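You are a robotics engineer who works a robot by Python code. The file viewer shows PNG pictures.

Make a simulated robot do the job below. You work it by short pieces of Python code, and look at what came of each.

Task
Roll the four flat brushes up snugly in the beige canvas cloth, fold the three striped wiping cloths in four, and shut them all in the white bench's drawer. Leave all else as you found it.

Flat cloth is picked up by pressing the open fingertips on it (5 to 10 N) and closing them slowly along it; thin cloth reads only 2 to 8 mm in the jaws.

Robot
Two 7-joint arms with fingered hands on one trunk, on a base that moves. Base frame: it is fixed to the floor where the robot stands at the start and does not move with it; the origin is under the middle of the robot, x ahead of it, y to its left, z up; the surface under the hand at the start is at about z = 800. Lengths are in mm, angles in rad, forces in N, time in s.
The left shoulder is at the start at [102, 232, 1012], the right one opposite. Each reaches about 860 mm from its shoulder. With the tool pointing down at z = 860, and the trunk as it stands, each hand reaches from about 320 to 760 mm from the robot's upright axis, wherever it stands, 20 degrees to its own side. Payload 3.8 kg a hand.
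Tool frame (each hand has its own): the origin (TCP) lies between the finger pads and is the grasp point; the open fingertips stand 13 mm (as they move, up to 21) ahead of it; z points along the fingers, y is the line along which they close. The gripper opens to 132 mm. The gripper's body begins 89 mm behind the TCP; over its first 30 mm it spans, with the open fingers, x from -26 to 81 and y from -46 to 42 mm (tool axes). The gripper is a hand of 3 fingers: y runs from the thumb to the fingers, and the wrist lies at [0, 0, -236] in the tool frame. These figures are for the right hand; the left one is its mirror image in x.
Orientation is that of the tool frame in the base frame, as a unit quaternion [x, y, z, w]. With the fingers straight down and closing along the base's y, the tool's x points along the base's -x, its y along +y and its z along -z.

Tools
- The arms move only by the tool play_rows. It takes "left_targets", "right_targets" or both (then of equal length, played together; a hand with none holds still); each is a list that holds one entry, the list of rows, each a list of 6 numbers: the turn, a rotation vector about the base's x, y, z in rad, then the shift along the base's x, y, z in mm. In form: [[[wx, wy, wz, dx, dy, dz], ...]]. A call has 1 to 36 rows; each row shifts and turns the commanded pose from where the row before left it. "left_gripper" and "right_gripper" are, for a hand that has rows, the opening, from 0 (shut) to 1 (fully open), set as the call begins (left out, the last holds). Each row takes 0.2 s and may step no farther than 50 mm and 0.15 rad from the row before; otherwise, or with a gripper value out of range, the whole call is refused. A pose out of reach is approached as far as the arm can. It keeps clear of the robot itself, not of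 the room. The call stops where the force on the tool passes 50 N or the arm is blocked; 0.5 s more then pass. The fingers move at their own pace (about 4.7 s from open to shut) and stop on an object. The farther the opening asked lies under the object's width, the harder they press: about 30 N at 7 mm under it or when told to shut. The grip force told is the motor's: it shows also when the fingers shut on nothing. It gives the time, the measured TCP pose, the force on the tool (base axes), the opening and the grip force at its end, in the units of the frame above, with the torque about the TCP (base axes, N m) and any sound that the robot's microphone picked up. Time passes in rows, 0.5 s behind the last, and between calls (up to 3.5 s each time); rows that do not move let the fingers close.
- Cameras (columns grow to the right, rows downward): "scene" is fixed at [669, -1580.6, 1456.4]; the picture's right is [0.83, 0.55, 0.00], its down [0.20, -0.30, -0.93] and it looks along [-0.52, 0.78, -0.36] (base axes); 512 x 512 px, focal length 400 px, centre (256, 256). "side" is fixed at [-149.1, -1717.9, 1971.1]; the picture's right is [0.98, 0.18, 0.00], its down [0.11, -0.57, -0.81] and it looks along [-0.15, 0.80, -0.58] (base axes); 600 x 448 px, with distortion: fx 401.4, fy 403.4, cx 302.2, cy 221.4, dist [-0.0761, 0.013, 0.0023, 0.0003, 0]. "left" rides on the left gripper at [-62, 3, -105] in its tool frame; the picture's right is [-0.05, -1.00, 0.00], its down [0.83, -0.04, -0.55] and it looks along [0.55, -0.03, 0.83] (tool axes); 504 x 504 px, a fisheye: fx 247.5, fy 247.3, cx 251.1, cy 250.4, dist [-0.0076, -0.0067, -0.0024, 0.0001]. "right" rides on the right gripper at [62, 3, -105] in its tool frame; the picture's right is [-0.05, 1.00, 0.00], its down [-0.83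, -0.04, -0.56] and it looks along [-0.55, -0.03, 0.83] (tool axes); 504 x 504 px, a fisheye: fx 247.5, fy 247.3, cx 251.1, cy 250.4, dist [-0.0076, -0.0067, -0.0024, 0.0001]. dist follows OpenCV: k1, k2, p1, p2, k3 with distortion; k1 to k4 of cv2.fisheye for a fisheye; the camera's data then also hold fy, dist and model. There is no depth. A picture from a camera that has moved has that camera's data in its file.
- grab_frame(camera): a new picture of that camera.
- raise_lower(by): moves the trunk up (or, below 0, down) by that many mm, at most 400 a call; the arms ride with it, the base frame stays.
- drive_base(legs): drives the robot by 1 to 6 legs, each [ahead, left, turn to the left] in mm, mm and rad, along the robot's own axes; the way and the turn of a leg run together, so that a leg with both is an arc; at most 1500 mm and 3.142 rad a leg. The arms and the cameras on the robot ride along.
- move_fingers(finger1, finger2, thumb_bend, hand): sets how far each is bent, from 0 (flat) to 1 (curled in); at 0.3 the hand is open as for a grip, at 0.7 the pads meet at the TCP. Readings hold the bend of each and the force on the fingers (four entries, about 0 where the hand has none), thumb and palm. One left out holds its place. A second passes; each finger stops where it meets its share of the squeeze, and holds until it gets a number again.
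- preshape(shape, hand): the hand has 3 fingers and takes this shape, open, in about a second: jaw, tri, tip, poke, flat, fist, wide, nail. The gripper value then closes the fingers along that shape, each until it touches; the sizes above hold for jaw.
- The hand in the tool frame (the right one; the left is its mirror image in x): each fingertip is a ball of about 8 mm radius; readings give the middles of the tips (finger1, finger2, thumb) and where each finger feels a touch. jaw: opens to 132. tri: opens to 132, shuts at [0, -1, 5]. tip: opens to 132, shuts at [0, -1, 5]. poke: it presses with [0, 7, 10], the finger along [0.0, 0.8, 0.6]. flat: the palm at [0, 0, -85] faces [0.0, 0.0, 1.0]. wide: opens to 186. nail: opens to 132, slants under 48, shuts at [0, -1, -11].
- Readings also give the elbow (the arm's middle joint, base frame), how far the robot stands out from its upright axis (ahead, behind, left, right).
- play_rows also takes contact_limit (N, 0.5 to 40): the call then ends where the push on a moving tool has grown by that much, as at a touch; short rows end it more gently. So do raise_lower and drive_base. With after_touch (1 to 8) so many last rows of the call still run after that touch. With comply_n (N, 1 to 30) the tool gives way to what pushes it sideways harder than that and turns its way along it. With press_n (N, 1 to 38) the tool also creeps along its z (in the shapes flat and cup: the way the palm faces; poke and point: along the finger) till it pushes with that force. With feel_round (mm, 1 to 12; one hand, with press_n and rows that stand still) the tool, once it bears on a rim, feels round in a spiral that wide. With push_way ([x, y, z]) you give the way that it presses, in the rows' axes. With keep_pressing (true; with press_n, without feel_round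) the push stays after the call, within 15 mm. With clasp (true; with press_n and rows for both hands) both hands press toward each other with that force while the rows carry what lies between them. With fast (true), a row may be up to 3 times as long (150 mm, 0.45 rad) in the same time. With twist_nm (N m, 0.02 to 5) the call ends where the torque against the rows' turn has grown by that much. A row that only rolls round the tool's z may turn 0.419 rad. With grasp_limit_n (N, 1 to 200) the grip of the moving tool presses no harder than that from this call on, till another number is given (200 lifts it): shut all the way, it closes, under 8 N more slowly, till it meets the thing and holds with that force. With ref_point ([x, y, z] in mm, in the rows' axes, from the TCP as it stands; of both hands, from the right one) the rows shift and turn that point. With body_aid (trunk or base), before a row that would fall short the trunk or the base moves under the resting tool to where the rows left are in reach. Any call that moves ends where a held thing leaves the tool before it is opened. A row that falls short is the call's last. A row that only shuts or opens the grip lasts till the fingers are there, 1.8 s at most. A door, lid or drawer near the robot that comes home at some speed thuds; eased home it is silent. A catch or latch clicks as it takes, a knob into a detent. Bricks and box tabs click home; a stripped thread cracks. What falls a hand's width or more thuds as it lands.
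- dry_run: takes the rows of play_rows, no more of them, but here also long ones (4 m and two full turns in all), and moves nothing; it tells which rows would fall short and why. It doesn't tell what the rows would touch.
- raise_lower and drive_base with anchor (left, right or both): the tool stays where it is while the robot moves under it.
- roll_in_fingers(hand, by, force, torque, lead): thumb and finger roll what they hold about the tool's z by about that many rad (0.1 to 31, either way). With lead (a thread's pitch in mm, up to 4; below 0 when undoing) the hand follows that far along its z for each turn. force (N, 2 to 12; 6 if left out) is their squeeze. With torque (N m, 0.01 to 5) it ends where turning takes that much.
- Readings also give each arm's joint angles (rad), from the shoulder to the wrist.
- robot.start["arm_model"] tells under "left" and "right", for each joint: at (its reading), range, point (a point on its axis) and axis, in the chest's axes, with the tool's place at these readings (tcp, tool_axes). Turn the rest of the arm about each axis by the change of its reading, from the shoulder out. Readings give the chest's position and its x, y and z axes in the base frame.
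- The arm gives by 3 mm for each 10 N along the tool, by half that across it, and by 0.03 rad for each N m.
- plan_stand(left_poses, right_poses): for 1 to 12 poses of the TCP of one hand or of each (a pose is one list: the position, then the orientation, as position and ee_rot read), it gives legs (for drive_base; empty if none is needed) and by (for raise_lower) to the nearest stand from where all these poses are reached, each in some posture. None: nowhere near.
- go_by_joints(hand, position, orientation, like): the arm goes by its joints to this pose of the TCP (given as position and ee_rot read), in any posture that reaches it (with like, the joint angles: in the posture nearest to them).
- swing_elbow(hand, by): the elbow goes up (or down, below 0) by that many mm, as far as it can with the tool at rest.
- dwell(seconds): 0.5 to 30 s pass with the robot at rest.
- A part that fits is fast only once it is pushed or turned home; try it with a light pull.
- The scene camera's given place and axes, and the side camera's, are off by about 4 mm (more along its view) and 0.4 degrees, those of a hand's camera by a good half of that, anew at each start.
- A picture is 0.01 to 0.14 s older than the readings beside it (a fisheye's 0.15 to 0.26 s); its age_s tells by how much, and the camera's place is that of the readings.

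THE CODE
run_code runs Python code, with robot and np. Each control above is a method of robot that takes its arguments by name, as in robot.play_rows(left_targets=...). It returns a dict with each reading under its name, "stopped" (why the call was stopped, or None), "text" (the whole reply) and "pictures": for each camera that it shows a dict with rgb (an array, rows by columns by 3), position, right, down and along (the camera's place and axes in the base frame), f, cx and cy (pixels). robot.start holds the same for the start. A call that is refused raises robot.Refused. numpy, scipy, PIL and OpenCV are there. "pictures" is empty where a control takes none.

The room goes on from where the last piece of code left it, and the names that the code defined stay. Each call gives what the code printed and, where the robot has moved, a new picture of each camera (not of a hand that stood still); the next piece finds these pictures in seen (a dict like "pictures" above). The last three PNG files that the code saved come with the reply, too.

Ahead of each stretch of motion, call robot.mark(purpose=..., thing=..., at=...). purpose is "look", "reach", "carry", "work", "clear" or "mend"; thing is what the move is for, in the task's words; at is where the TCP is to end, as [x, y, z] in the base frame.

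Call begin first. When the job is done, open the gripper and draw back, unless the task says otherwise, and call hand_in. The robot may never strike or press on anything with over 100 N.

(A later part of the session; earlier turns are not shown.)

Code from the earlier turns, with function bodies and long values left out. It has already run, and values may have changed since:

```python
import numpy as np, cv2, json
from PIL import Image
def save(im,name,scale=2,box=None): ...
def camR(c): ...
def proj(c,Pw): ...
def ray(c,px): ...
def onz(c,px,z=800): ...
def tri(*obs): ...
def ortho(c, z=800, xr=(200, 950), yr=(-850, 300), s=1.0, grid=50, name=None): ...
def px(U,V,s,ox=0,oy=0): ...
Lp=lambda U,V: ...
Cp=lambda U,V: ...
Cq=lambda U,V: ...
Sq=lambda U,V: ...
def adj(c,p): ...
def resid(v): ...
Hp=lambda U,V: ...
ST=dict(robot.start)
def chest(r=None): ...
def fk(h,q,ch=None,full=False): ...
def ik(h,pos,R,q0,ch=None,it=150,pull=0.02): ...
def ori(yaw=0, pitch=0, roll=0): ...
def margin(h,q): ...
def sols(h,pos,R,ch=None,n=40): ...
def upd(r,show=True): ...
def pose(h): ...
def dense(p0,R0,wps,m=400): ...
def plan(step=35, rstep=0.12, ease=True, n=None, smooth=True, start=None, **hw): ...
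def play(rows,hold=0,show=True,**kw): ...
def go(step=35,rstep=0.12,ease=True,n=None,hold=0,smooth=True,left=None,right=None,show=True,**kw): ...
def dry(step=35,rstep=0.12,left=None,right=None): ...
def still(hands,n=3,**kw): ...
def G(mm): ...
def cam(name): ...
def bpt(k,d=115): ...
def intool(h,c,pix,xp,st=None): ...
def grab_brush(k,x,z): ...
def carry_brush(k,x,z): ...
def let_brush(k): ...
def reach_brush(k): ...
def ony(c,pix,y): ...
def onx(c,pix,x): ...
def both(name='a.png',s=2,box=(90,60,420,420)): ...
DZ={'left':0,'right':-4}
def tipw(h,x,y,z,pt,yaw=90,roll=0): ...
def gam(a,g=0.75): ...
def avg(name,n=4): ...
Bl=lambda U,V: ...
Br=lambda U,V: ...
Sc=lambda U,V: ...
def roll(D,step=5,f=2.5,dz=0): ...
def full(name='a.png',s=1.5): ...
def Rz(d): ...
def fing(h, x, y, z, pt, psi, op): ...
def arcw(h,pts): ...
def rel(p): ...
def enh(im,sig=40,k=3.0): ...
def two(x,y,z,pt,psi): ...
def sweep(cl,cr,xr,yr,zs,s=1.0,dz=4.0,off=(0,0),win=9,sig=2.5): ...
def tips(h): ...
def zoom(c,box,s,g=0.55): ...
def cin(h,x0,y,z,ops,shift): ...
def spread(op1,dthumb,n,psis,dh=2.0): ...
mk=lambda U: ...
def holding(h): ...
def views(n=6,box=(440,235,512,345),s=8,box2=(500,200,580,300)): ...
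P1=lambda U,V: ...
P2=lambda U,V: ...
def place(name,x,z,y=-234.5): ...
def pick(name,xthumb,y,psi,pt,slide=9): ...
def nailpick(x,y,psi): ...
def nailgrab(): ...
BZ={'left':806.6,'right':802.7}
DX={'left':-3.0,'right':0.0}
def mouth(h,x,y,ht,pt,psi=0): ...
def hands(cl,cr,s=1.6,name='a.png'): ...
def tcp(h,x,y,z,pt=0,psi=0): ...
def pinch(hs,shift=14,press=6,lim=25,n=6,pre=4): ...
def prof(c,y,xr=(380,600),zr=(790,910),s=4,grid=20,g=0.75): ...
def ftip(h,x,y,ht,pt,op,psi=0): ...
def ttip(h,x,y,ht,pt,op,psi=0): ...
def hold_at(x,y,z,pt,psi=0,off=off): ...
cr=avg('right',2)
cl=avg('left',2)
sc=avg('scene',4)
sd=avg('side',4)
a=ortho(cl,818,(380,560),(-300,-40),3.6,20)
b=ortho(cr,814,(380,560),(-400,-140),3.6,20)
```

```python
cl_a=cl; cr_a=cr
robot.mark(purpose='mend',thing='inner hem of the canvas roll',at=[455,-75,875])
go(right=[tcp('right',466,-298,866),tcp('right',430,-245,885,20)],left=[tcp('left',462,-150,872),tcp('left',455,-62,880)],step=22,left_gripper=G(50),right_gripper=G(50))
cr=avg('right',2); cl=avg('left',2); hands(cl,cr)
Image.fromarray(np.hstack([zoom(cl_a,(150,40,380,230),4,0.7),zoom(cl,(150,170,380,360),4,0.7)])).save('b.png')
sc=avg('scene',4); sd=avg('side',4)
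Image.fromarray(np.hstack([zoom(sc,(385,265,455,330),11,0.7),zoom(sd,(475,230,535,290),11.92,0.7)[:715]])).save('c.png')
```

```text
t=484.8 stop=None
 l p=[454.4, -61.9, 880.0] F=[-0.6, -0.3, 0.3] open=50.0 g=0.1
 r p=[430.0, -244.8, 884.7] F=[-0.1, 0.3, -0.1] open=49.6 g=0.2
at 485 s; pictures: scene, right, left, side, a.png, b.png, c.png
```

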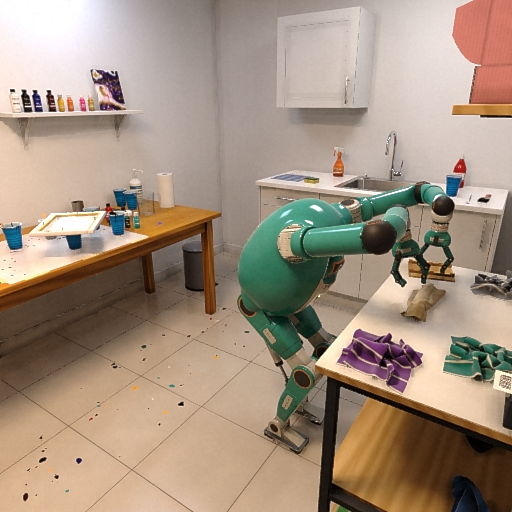

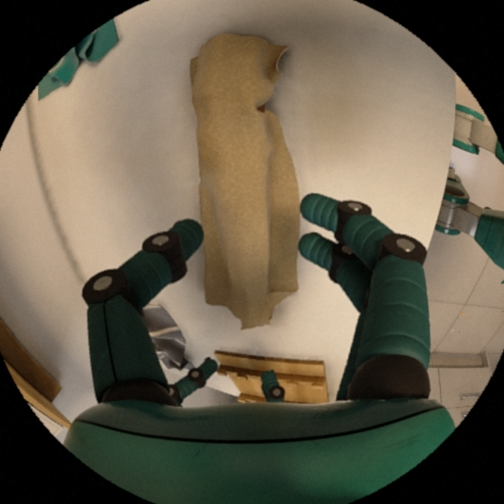

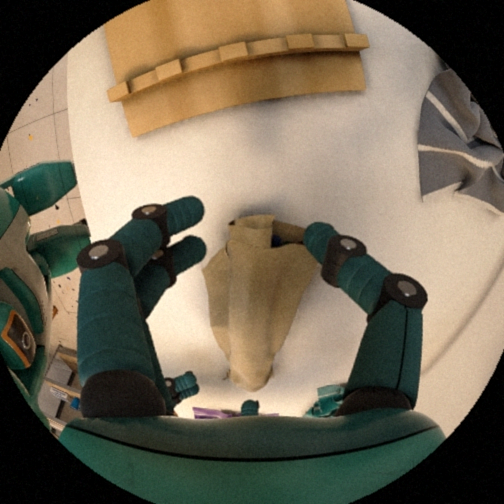

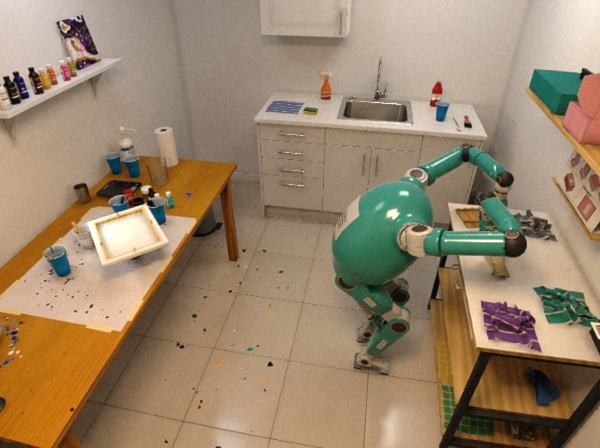

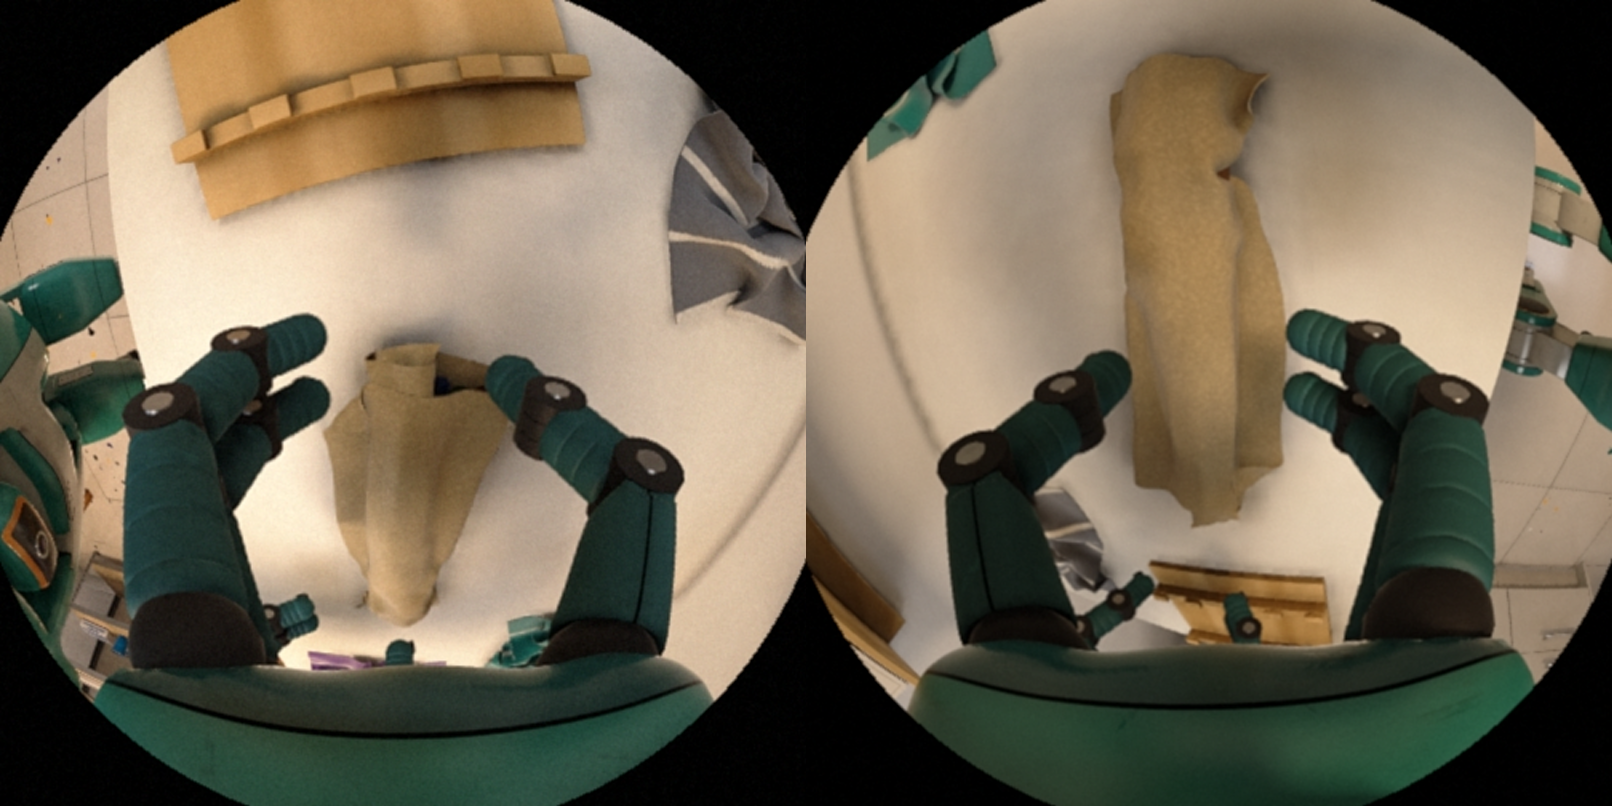

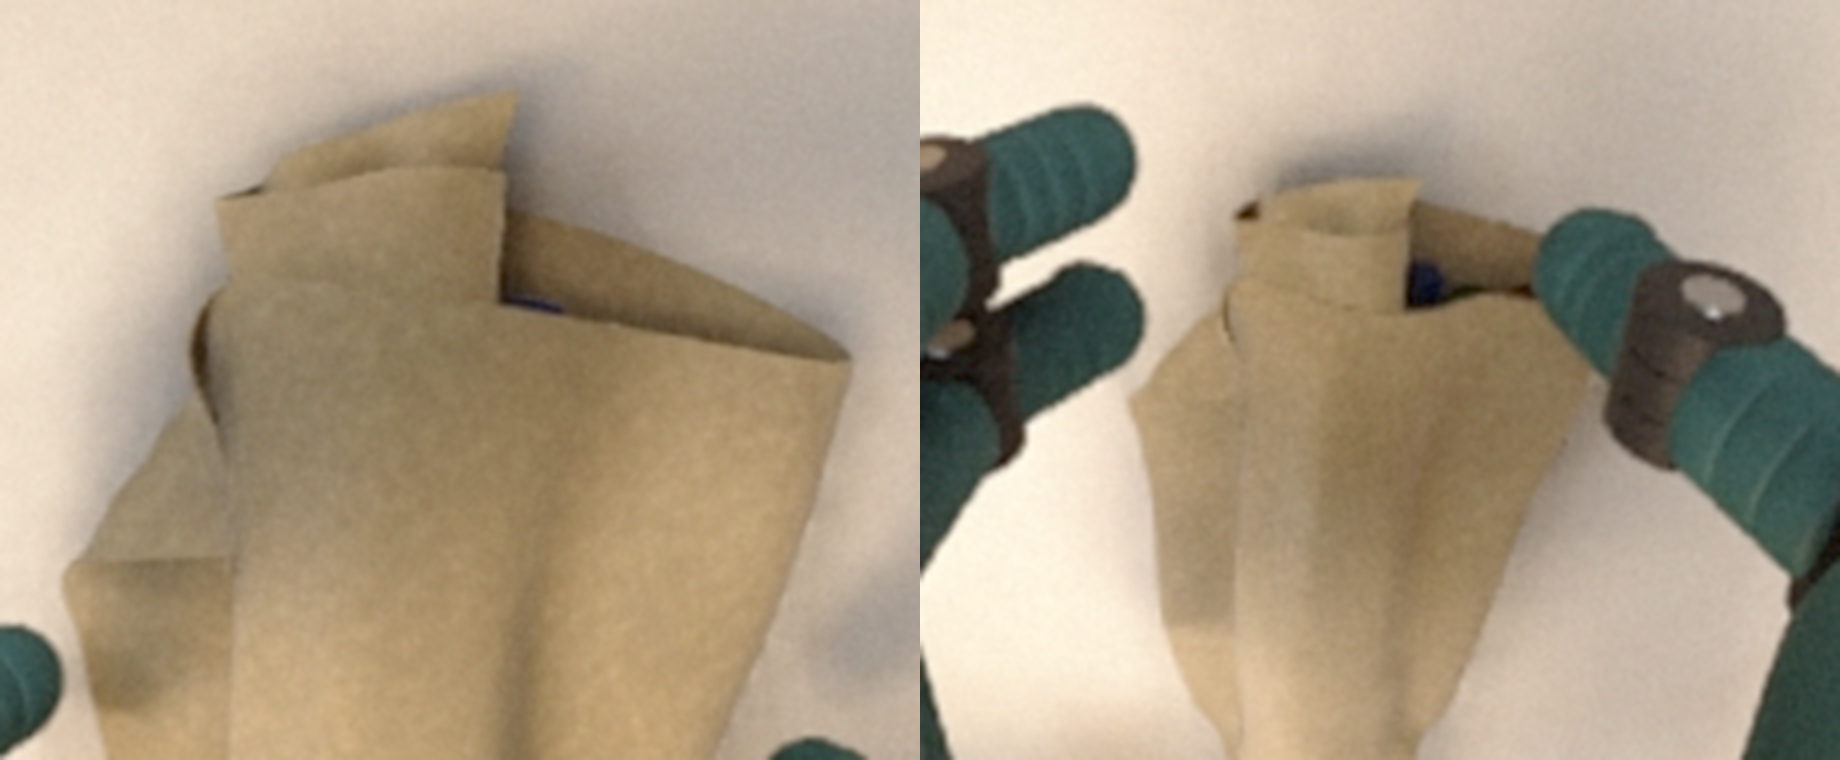

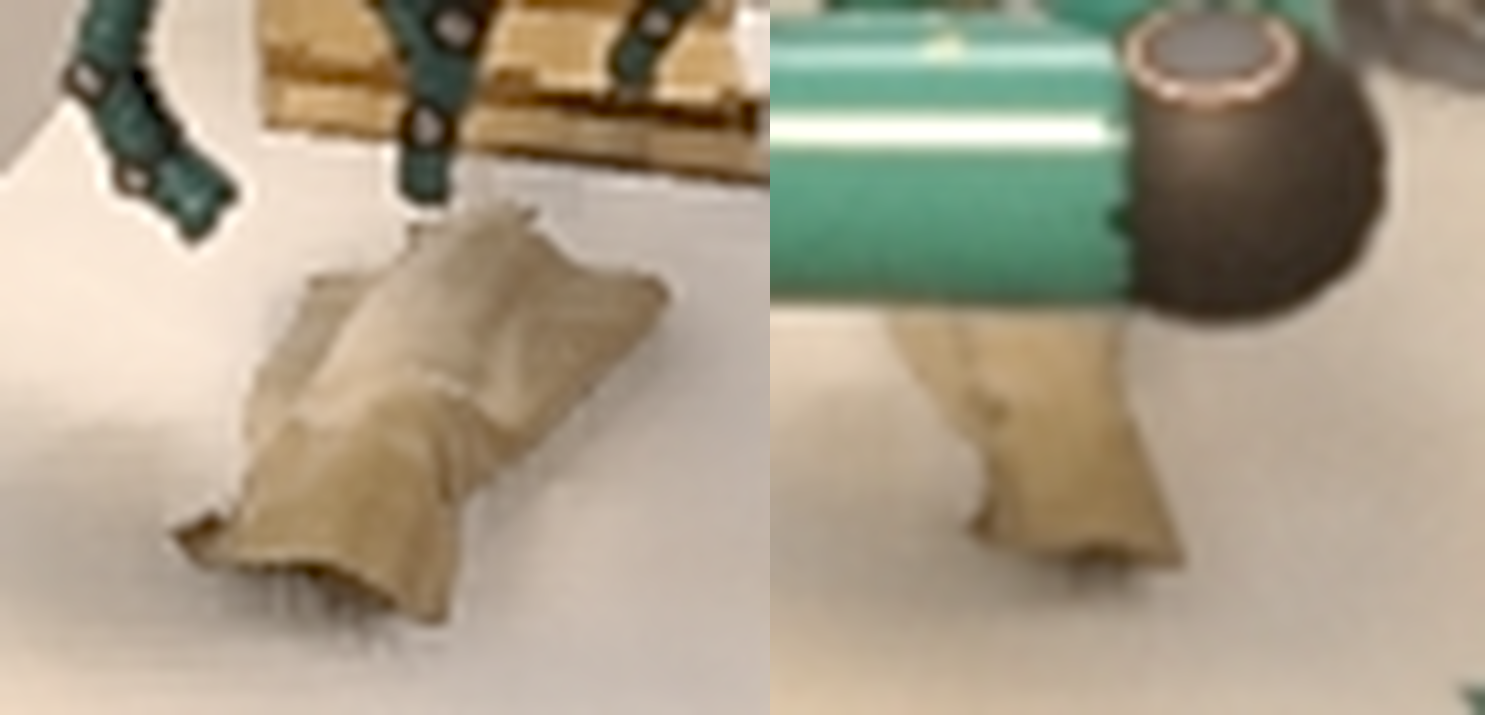

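```python
def P1(u,v): return (150+u/4,40+v/4)
def P2(u,v): return (150+(u-920)/4,170+v/4)
for n,a,b in [('free corner',(517,92),(1420,182)),('main far',(505,176),(1412,236)),('main near',(218,202),(1235,216)),('tail/hem cross',(500,303),(1405,315)),('dogear',(63,580),(1131,402))]:
    print(n,tri((cl_a,P1(*a)),(cl,P2(*b))))
cr=avg('right',6)
Image.fromarray(zoom(cr,(180,20,320,160),7,0.7)).save('a.png')
```

```text
free corner (array([471.8, -75.2, 824.4]), array([0., 0.]))
main far (array([471.2, -85.8, 825.5]), array([0.1, 0.1]))
main near (array([437.8, -89. , 815. ]), array([0.2, 0.2]))
tail/hem cross (array([ 471.2, -100.7,  829.4]), array([0., 0.]))
dogear (array([ 413.4, -141.5,  808.9]), array([0.3, 0.3]))
at 485 s; pictures: a.png
```

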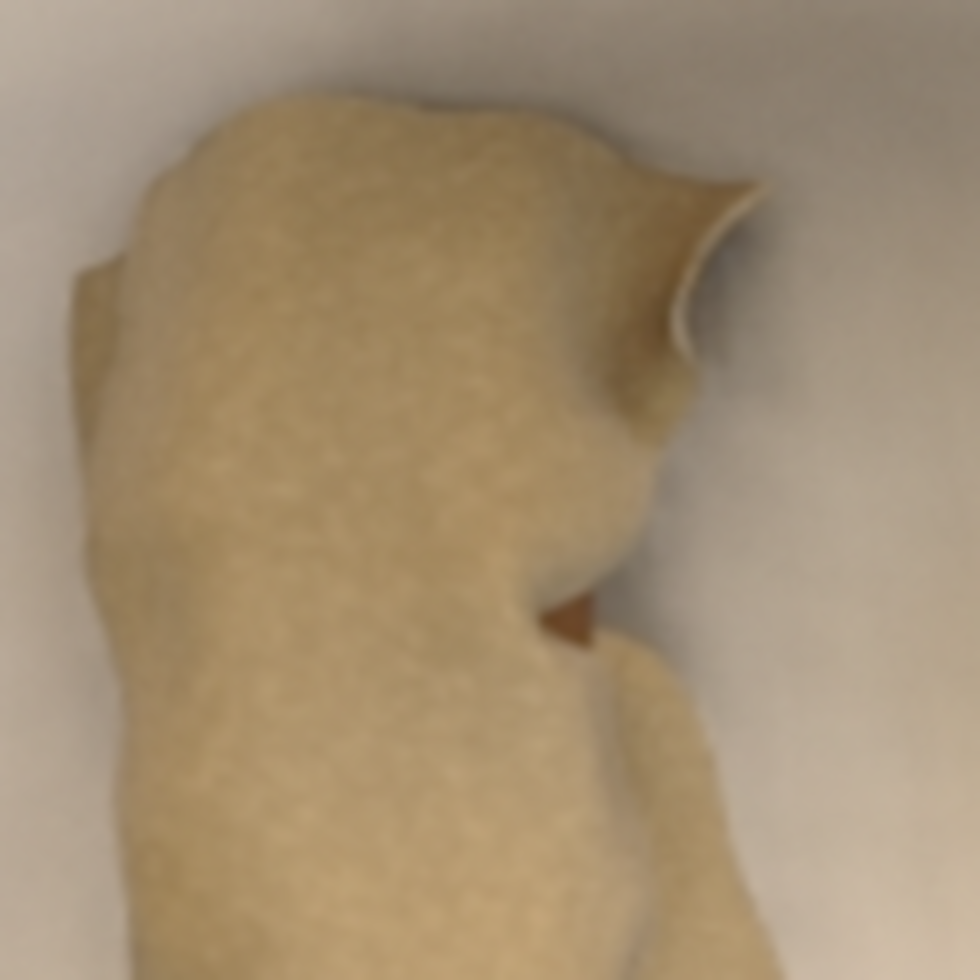

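```python
print(tri((cr_a,(536/1.6,203/1.6)),(cr,(180+768/7,20+183/7))))
print(tri((cr_a,(496/1.6,272/1.6)),(cr,(180+690/7,20+362/7))))
print(tri((sc,(385+172/11,265+533/11)),(cr,(180+768/7,20+183/7))))
print(onz(cr,(180+570/7,20+622/7),815))
Image.fromarray(zoom(cr_a,(200,70,380,250),5,0.7)).save('a.png')
```

```text
(array([ 425.4, -351.9,  803.2]), array([0.6, 0.6]))
(array([ 435.9, -330.1,  802.7]), array([2.2, 2.2]))
(array([ 423.7, -350.2,  808.9]), array([0.8, 0.8]))
[ 444.36259807 -303.92673511  815.        ]
at 485 s; pictures: a.png
```

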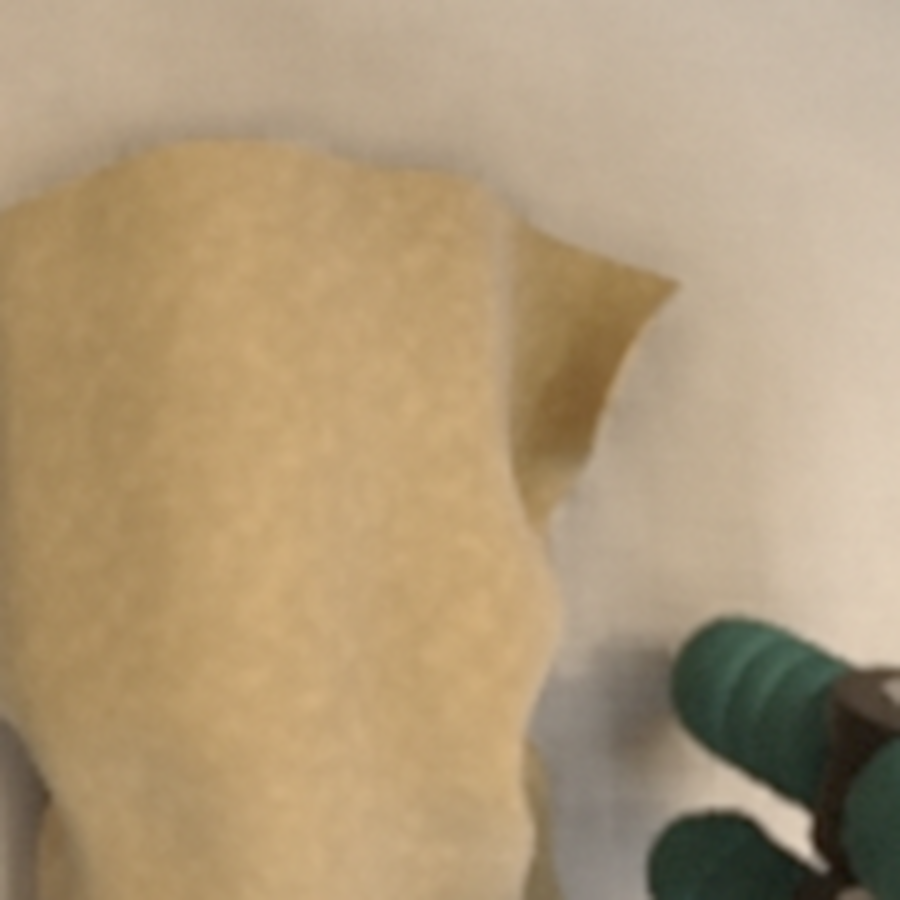

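```python
print(pose('left'),pose('right'))
cl=avg('left',4); cr=avg('right',4)
hands(cl,cr)
views(4)
```

```text
(array([454.4, -61.9, 880. ]), array([[ 2.82884300e-03, -9.99995999e-01,  4.00119236e-06],
       [-9.99991998e-01, -2.82884300e-03, -2.82884300e-03],
       [ 2.82884300e-03,  4.00119236e-06, -9.99995999e-01]])) (array([ 430. , -244.8,  884.7]), array([[ 0.00114773, -0.93998828,  0.34120479],
       [-0.999998  , -0.00163761, -0.00114773],
       [ 0.00163761, -0.34120279, -0.93998828]]))
at 485 s; pictures: a.png, b.png
```

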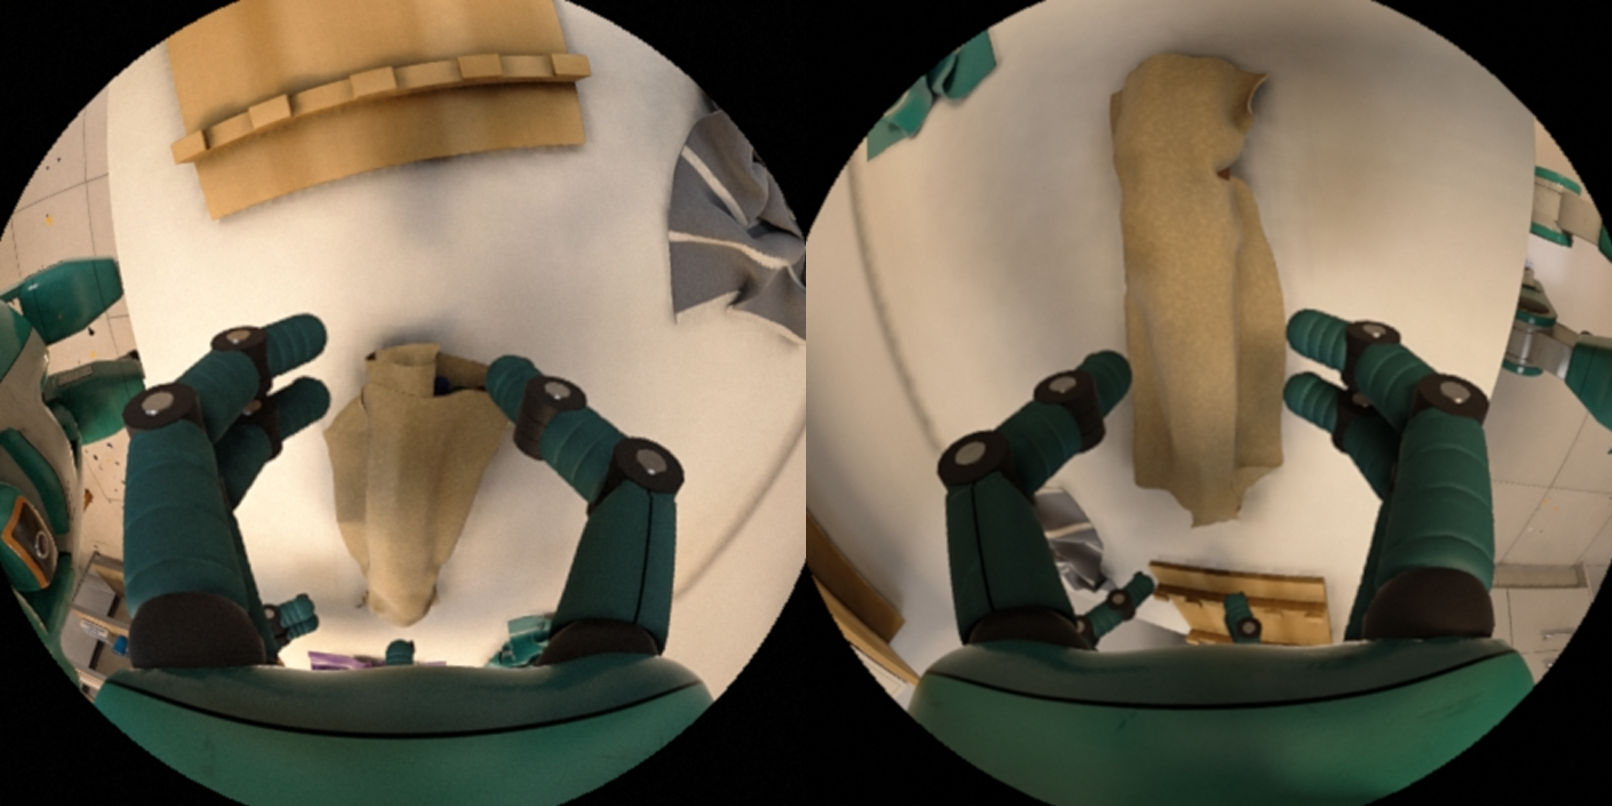

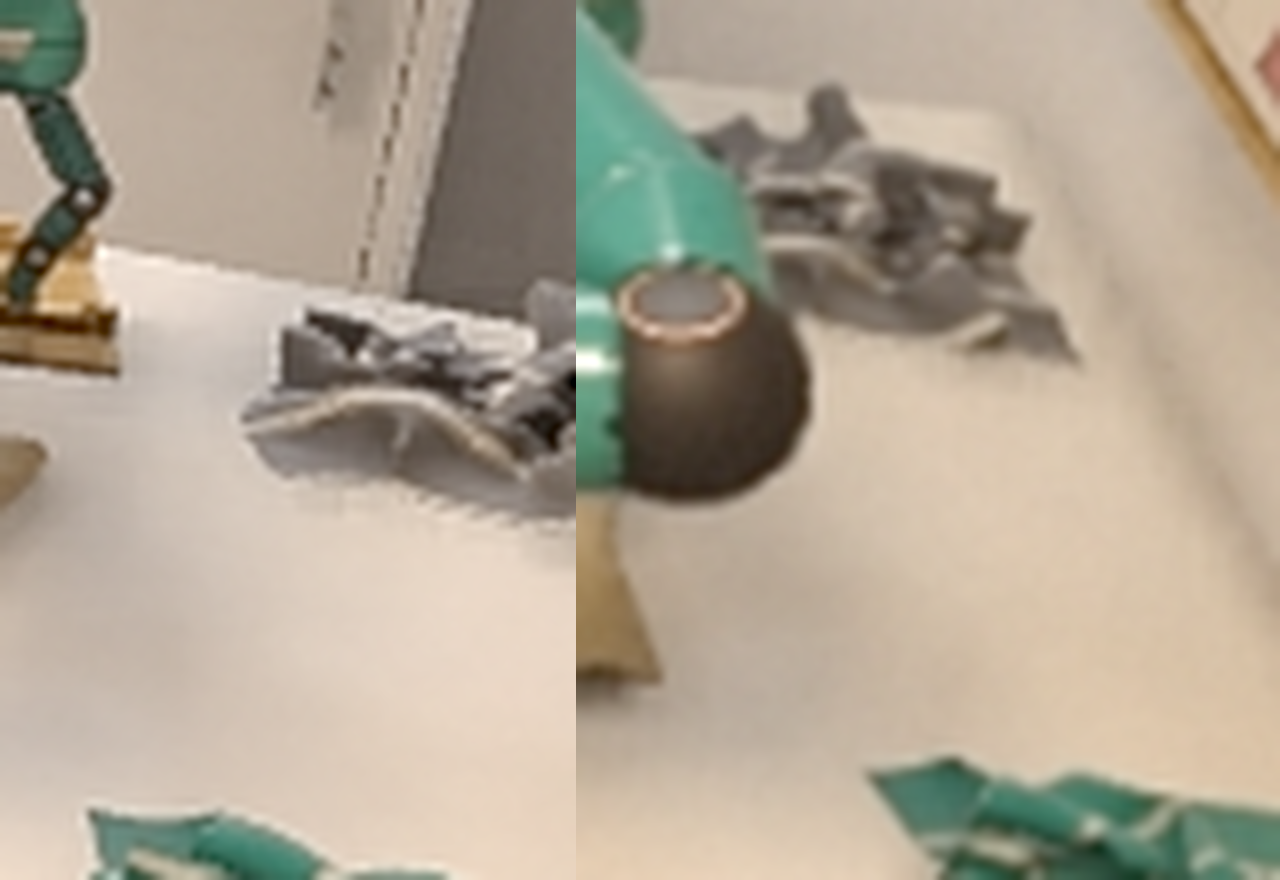

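```python
o1=ortho(cr,z=815,xr=(380,560),yr=(-400,-60),s=3,grid=20,name='a.png')
o2=ortho(cl,z=818,xr=(380,560),yr=(-400,-40),s=3,grid=20,name='b.png')
sc=avg('scene',4); sd=avg('side',4)
from PIL import Image
A=Image.fromarray(sc['rgb'].astype(np.uint8)).resize((900,900),Image.LANCZOS)
B=Image.fromarray(sd['rgb'].astype(np.uint8)).resize((1205,900),Image.LANCZOS)
W=Image.new('RGB',(2105,900)); W.paste(A,(0,0)); W.paste(B,(900,0)); W.save('c.png')
```

```text
at 485 s; pictures: a.png, b.png
```

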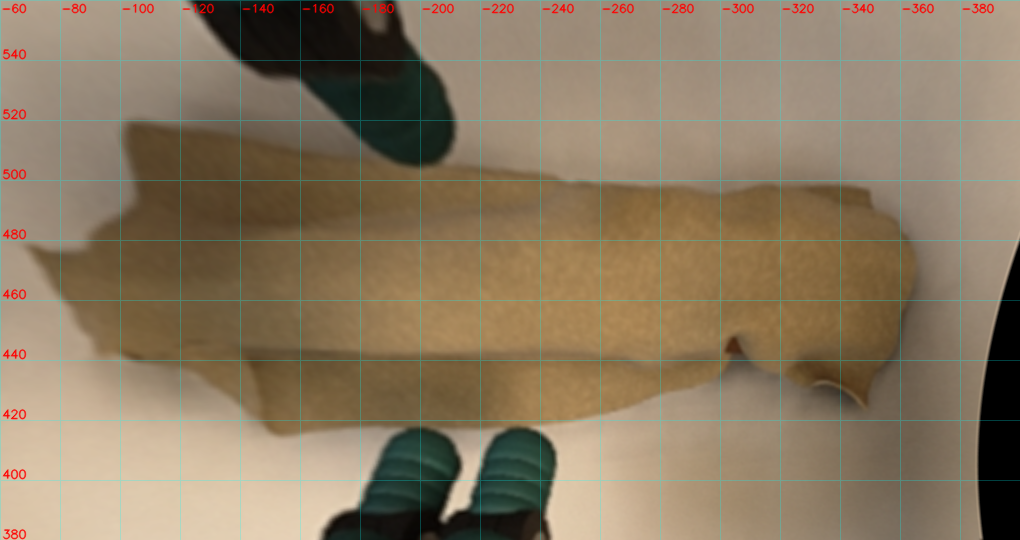

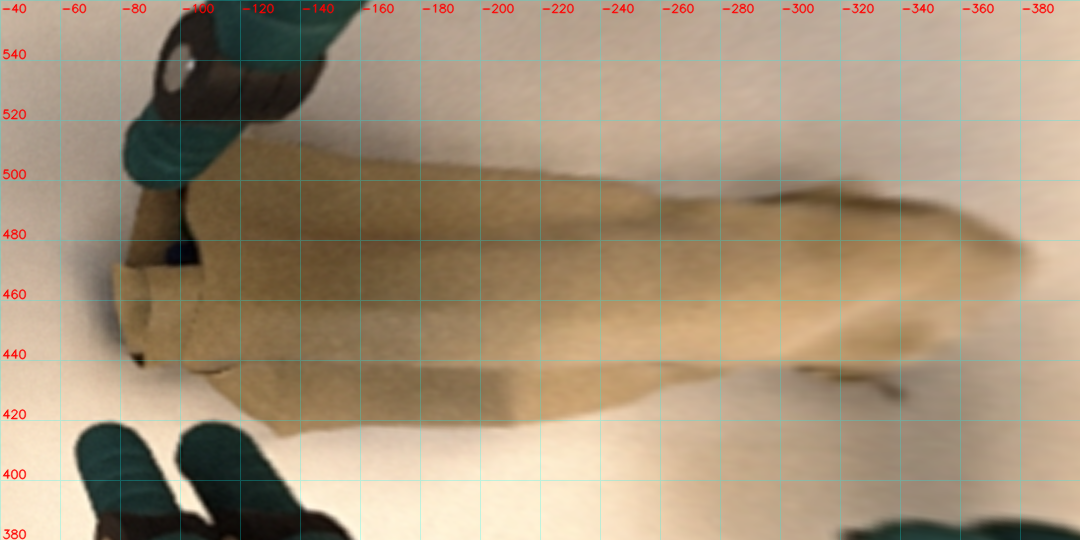

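```python
robot.mark(purpose='mend',thing='beige canvas cloth',at=[440,-385,875])
cr0=cr
go(right=[tcp('right',440,-385,875,5,0)],right_gripper=G(40))
cr=avg('right',6); cl=avg('left',6)
for c in (cl,cr):
    print([proj(c,np.array(p)).round(0).tolist() for p in ([470,-90,815],[470,-350,815])])
hands(cl,cr)
```

```text
t=486.5 stop=None
 l p=[454.5, -62.0, 879.8] F=[-0.3, 0.1, 0.6] open=50.0 g=0.0
 r p=[440.2, -385.5, 875.6] F=[0.0, 0.4, 0.0] open=39.8 g=0.1
[[270.0, 227.0], [251.0, 382.0]]
[[245.0, 384.0], [223.0, 236.0]]
at 487 s; pictures: scene, right, side, a.png
```

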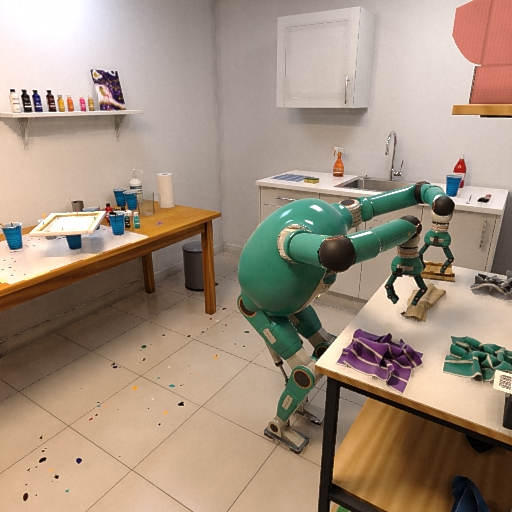

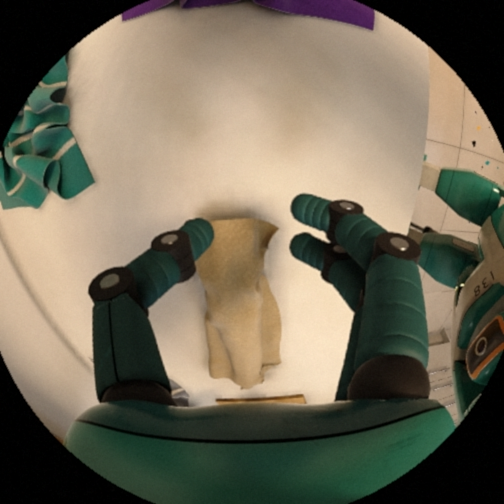

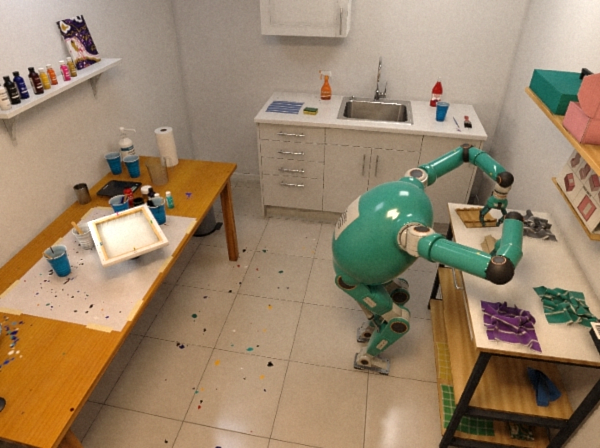

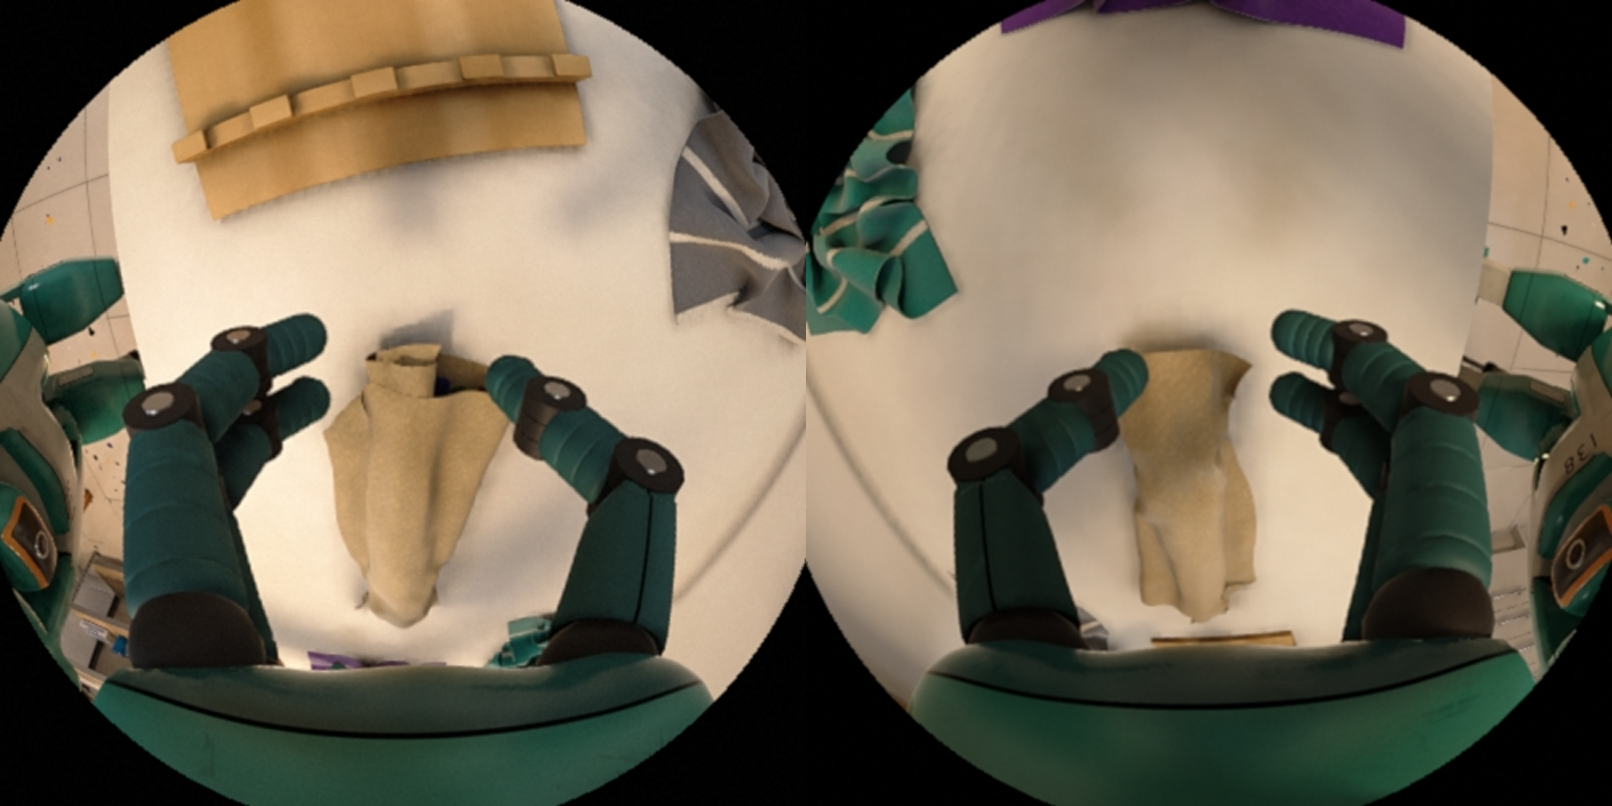

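```python
a=zoom(cl,(195,200,325,300),7,0.7); b=zoom(cr,(175,200,305,300),7,0.7)
Image.fromarray(np.hstack([a,b])).save('a.png')
sc=avg('scene',10)
Image.fromarray(zoom(sc,(385,270,460,330),16,0.8)).save('b.png')
o1=ortho(cr,z=806,xr=(380,560),yr=(-400,-200),s=4,grid=20,name='c.png')
```

```text
at 487 s; pictures: a.png, b.png, c.png
```

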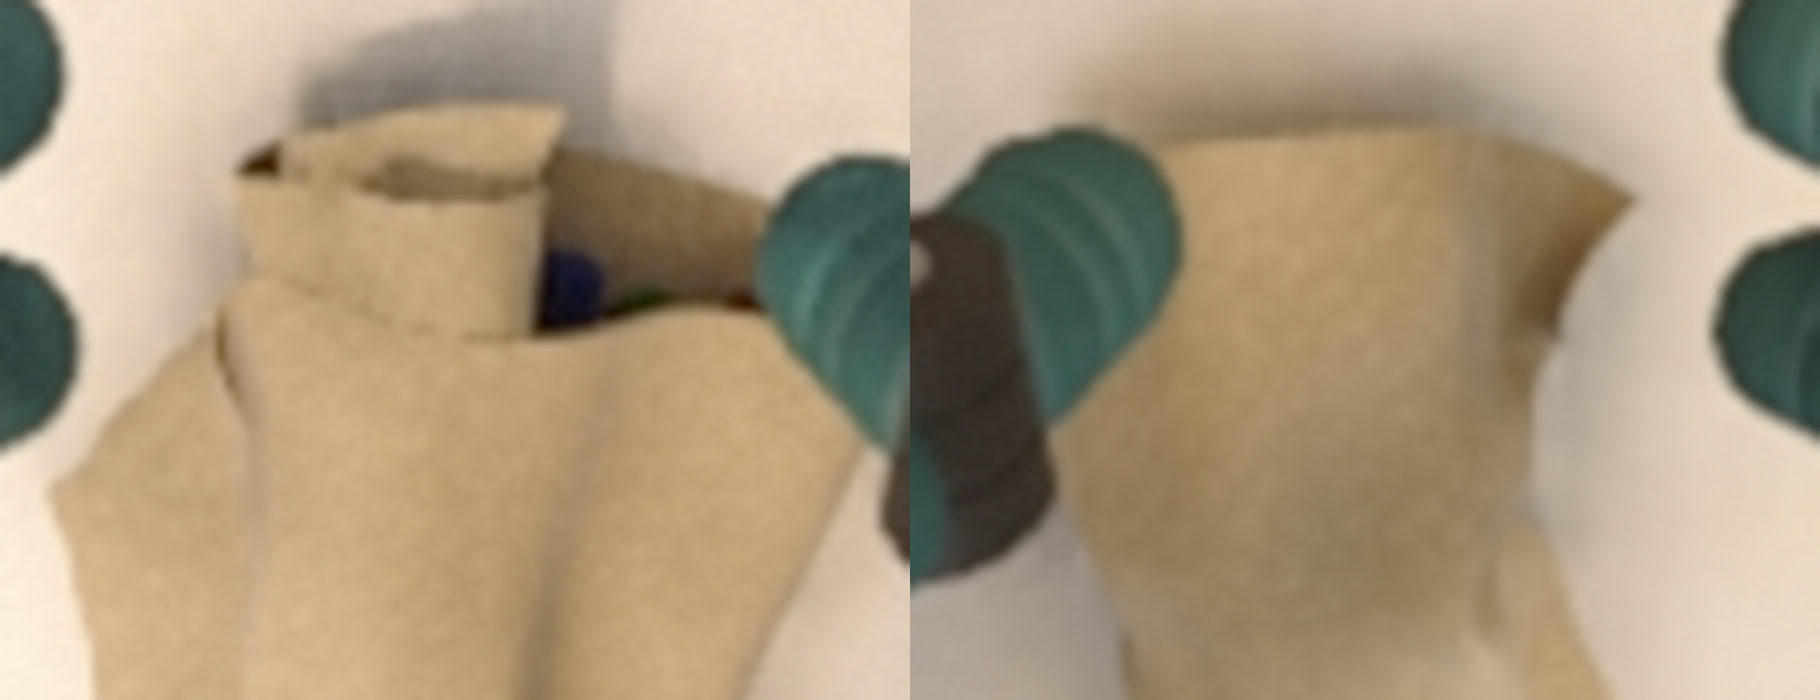

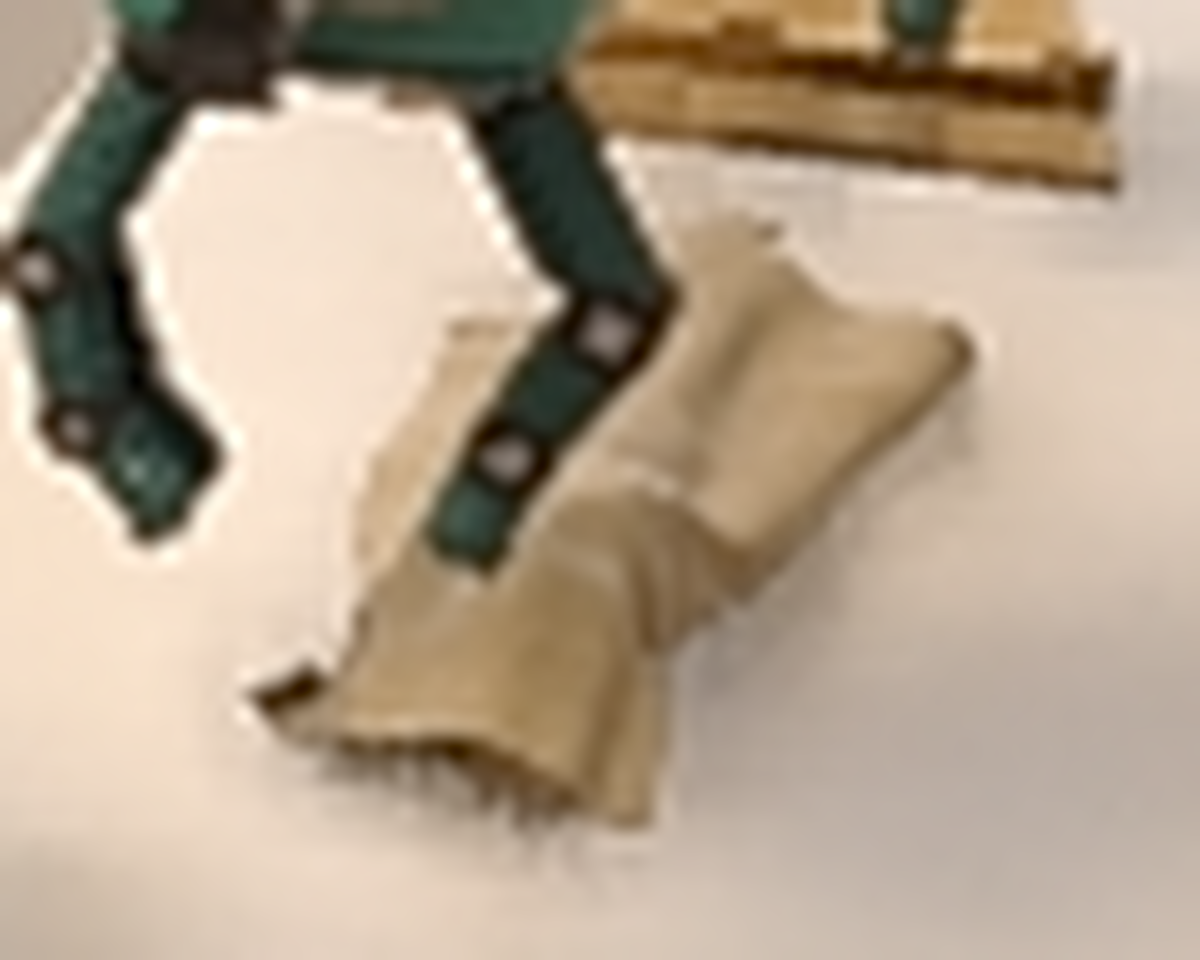

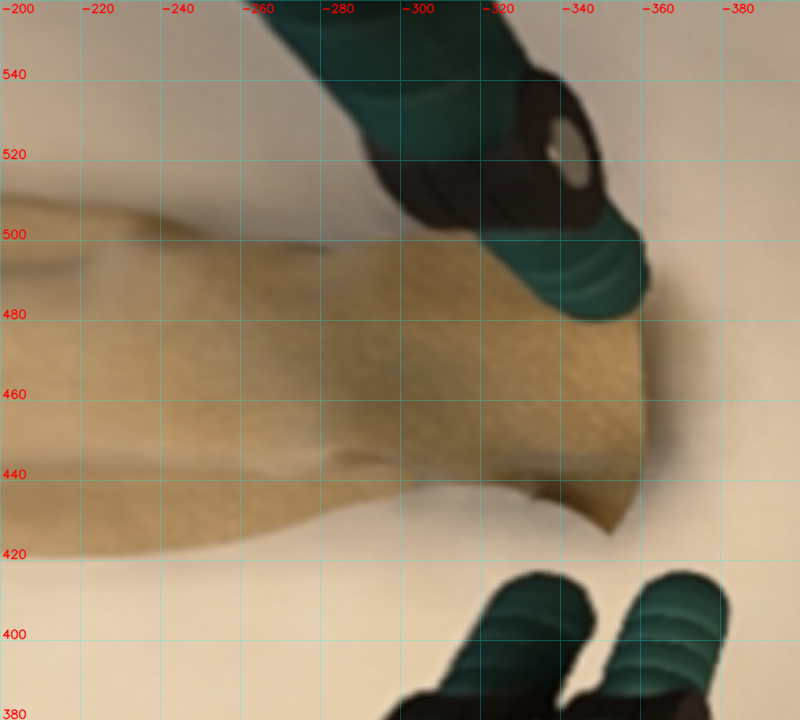

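```python
print(BZ,DX,DZ)
robot.mark(purpose='mend',thing='beige canvas cloth',at=[462,-348,817])
psi=-10
go(right=[tcp('right',460,-356,850,1,psi),tcp('right',462.5,-348.5,836,1,psi)],right_gripper=G(26),hold=1)
cr=avg('right',4)
print(tips('right').round(1))
o1=ortho(cr,z=810,xr=(400,530),yr=(-400,-270),s=6,grid=10,name='a.png')
```

```text
{'left': 806.6, 'right': 802.7} {'left': -3.0, 'right': 0.0} {'left': 0, 'right': -4}
t=487.8 stop=None
 l p=[455.0, -62.3, 880.2] F=[-0.8, 0.0, 0.8] open=50.0 g=0.1
 r p=[462.5, -348.2, 835.5] F=[-0.2, 0.2, -0.1] open=25.3 g=0.0
[[ 440.6 -356.3  830.5]
 [ 444.4 -332.9  830.6]
 [ 484.  -352.5  831.6]]
at 488 s; pictures: scene, right, side, a.png
```

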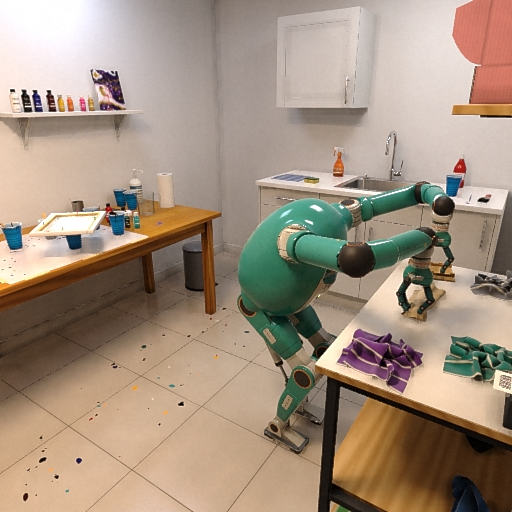

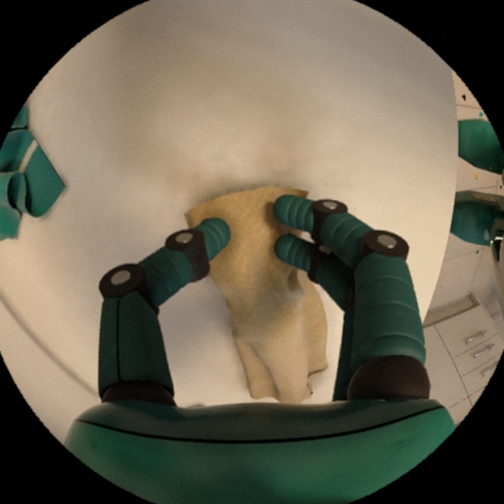

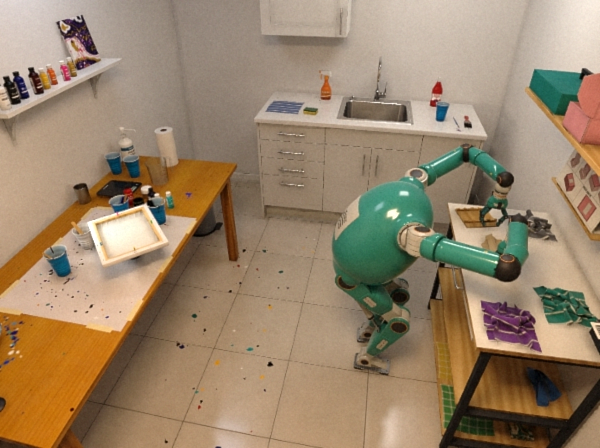

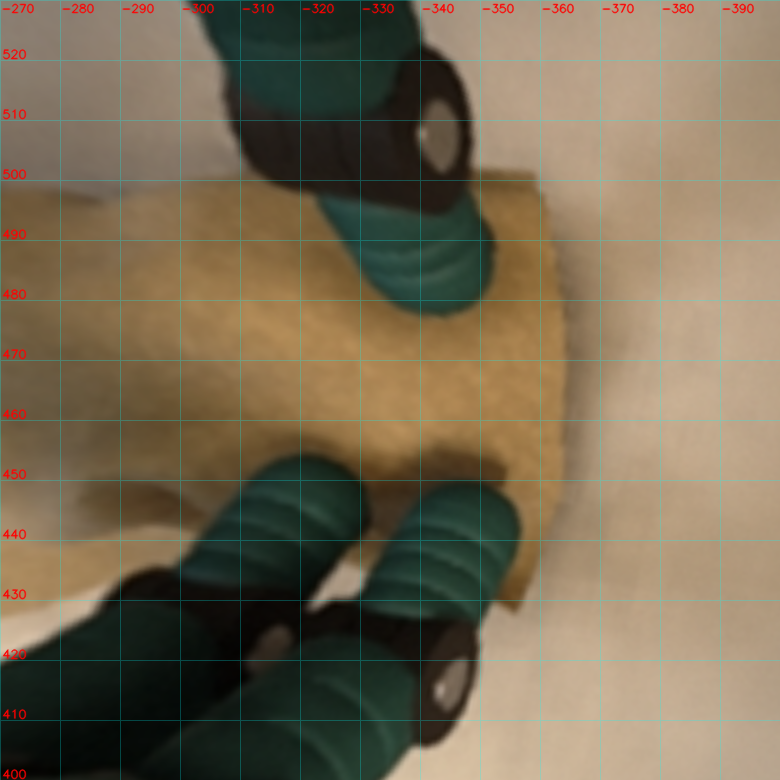

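```python
go(right=[tcp('right',459,-349.5,819,1,psi)],n=3,show=False)
pinch(['right'],shift=-9,press=5,lim=22,n=6,pre=3)
cr=avg('right',4); sc=avg('scene',6)
Image.fromarray(np.hstack([zoom(cr,(160,150,350,330),5,0.7),zoom(sc,(385,270,460,330),15,0.8)])).save('a.png')
print(tips('right').round(1),ST['right_finger forces'])
```

```text
right pressed [[436.0, -357.6, 810.9], [441.0, -334.1, 811.2], [480.1, -353.5, 812.5]] [0.0, 0.1, 0.1, 0.0, 0.0, 0.0] [-0.1, -0.1, 4.0]
t=491.9 stop=None
 l p=[454.8, -62.1, 880.2] F=[-0.4, 0.2, 1.1] open=50.0 g=0.0
 r p=[467.5, -351.2, 817.0] F=[-0.6, 0.4, 3.9] open=0.0 g=21.8
holding [14.2]
[[ 459.9 -362.4  810.3]
 [ 458.9 -338.   811.9]
 [ 473.4 -352.8  812.1]] [0.1, 0.1, 0.1, 0.0, 0.0, 0.0]
at 494 s; pictures: scene, right, side
```

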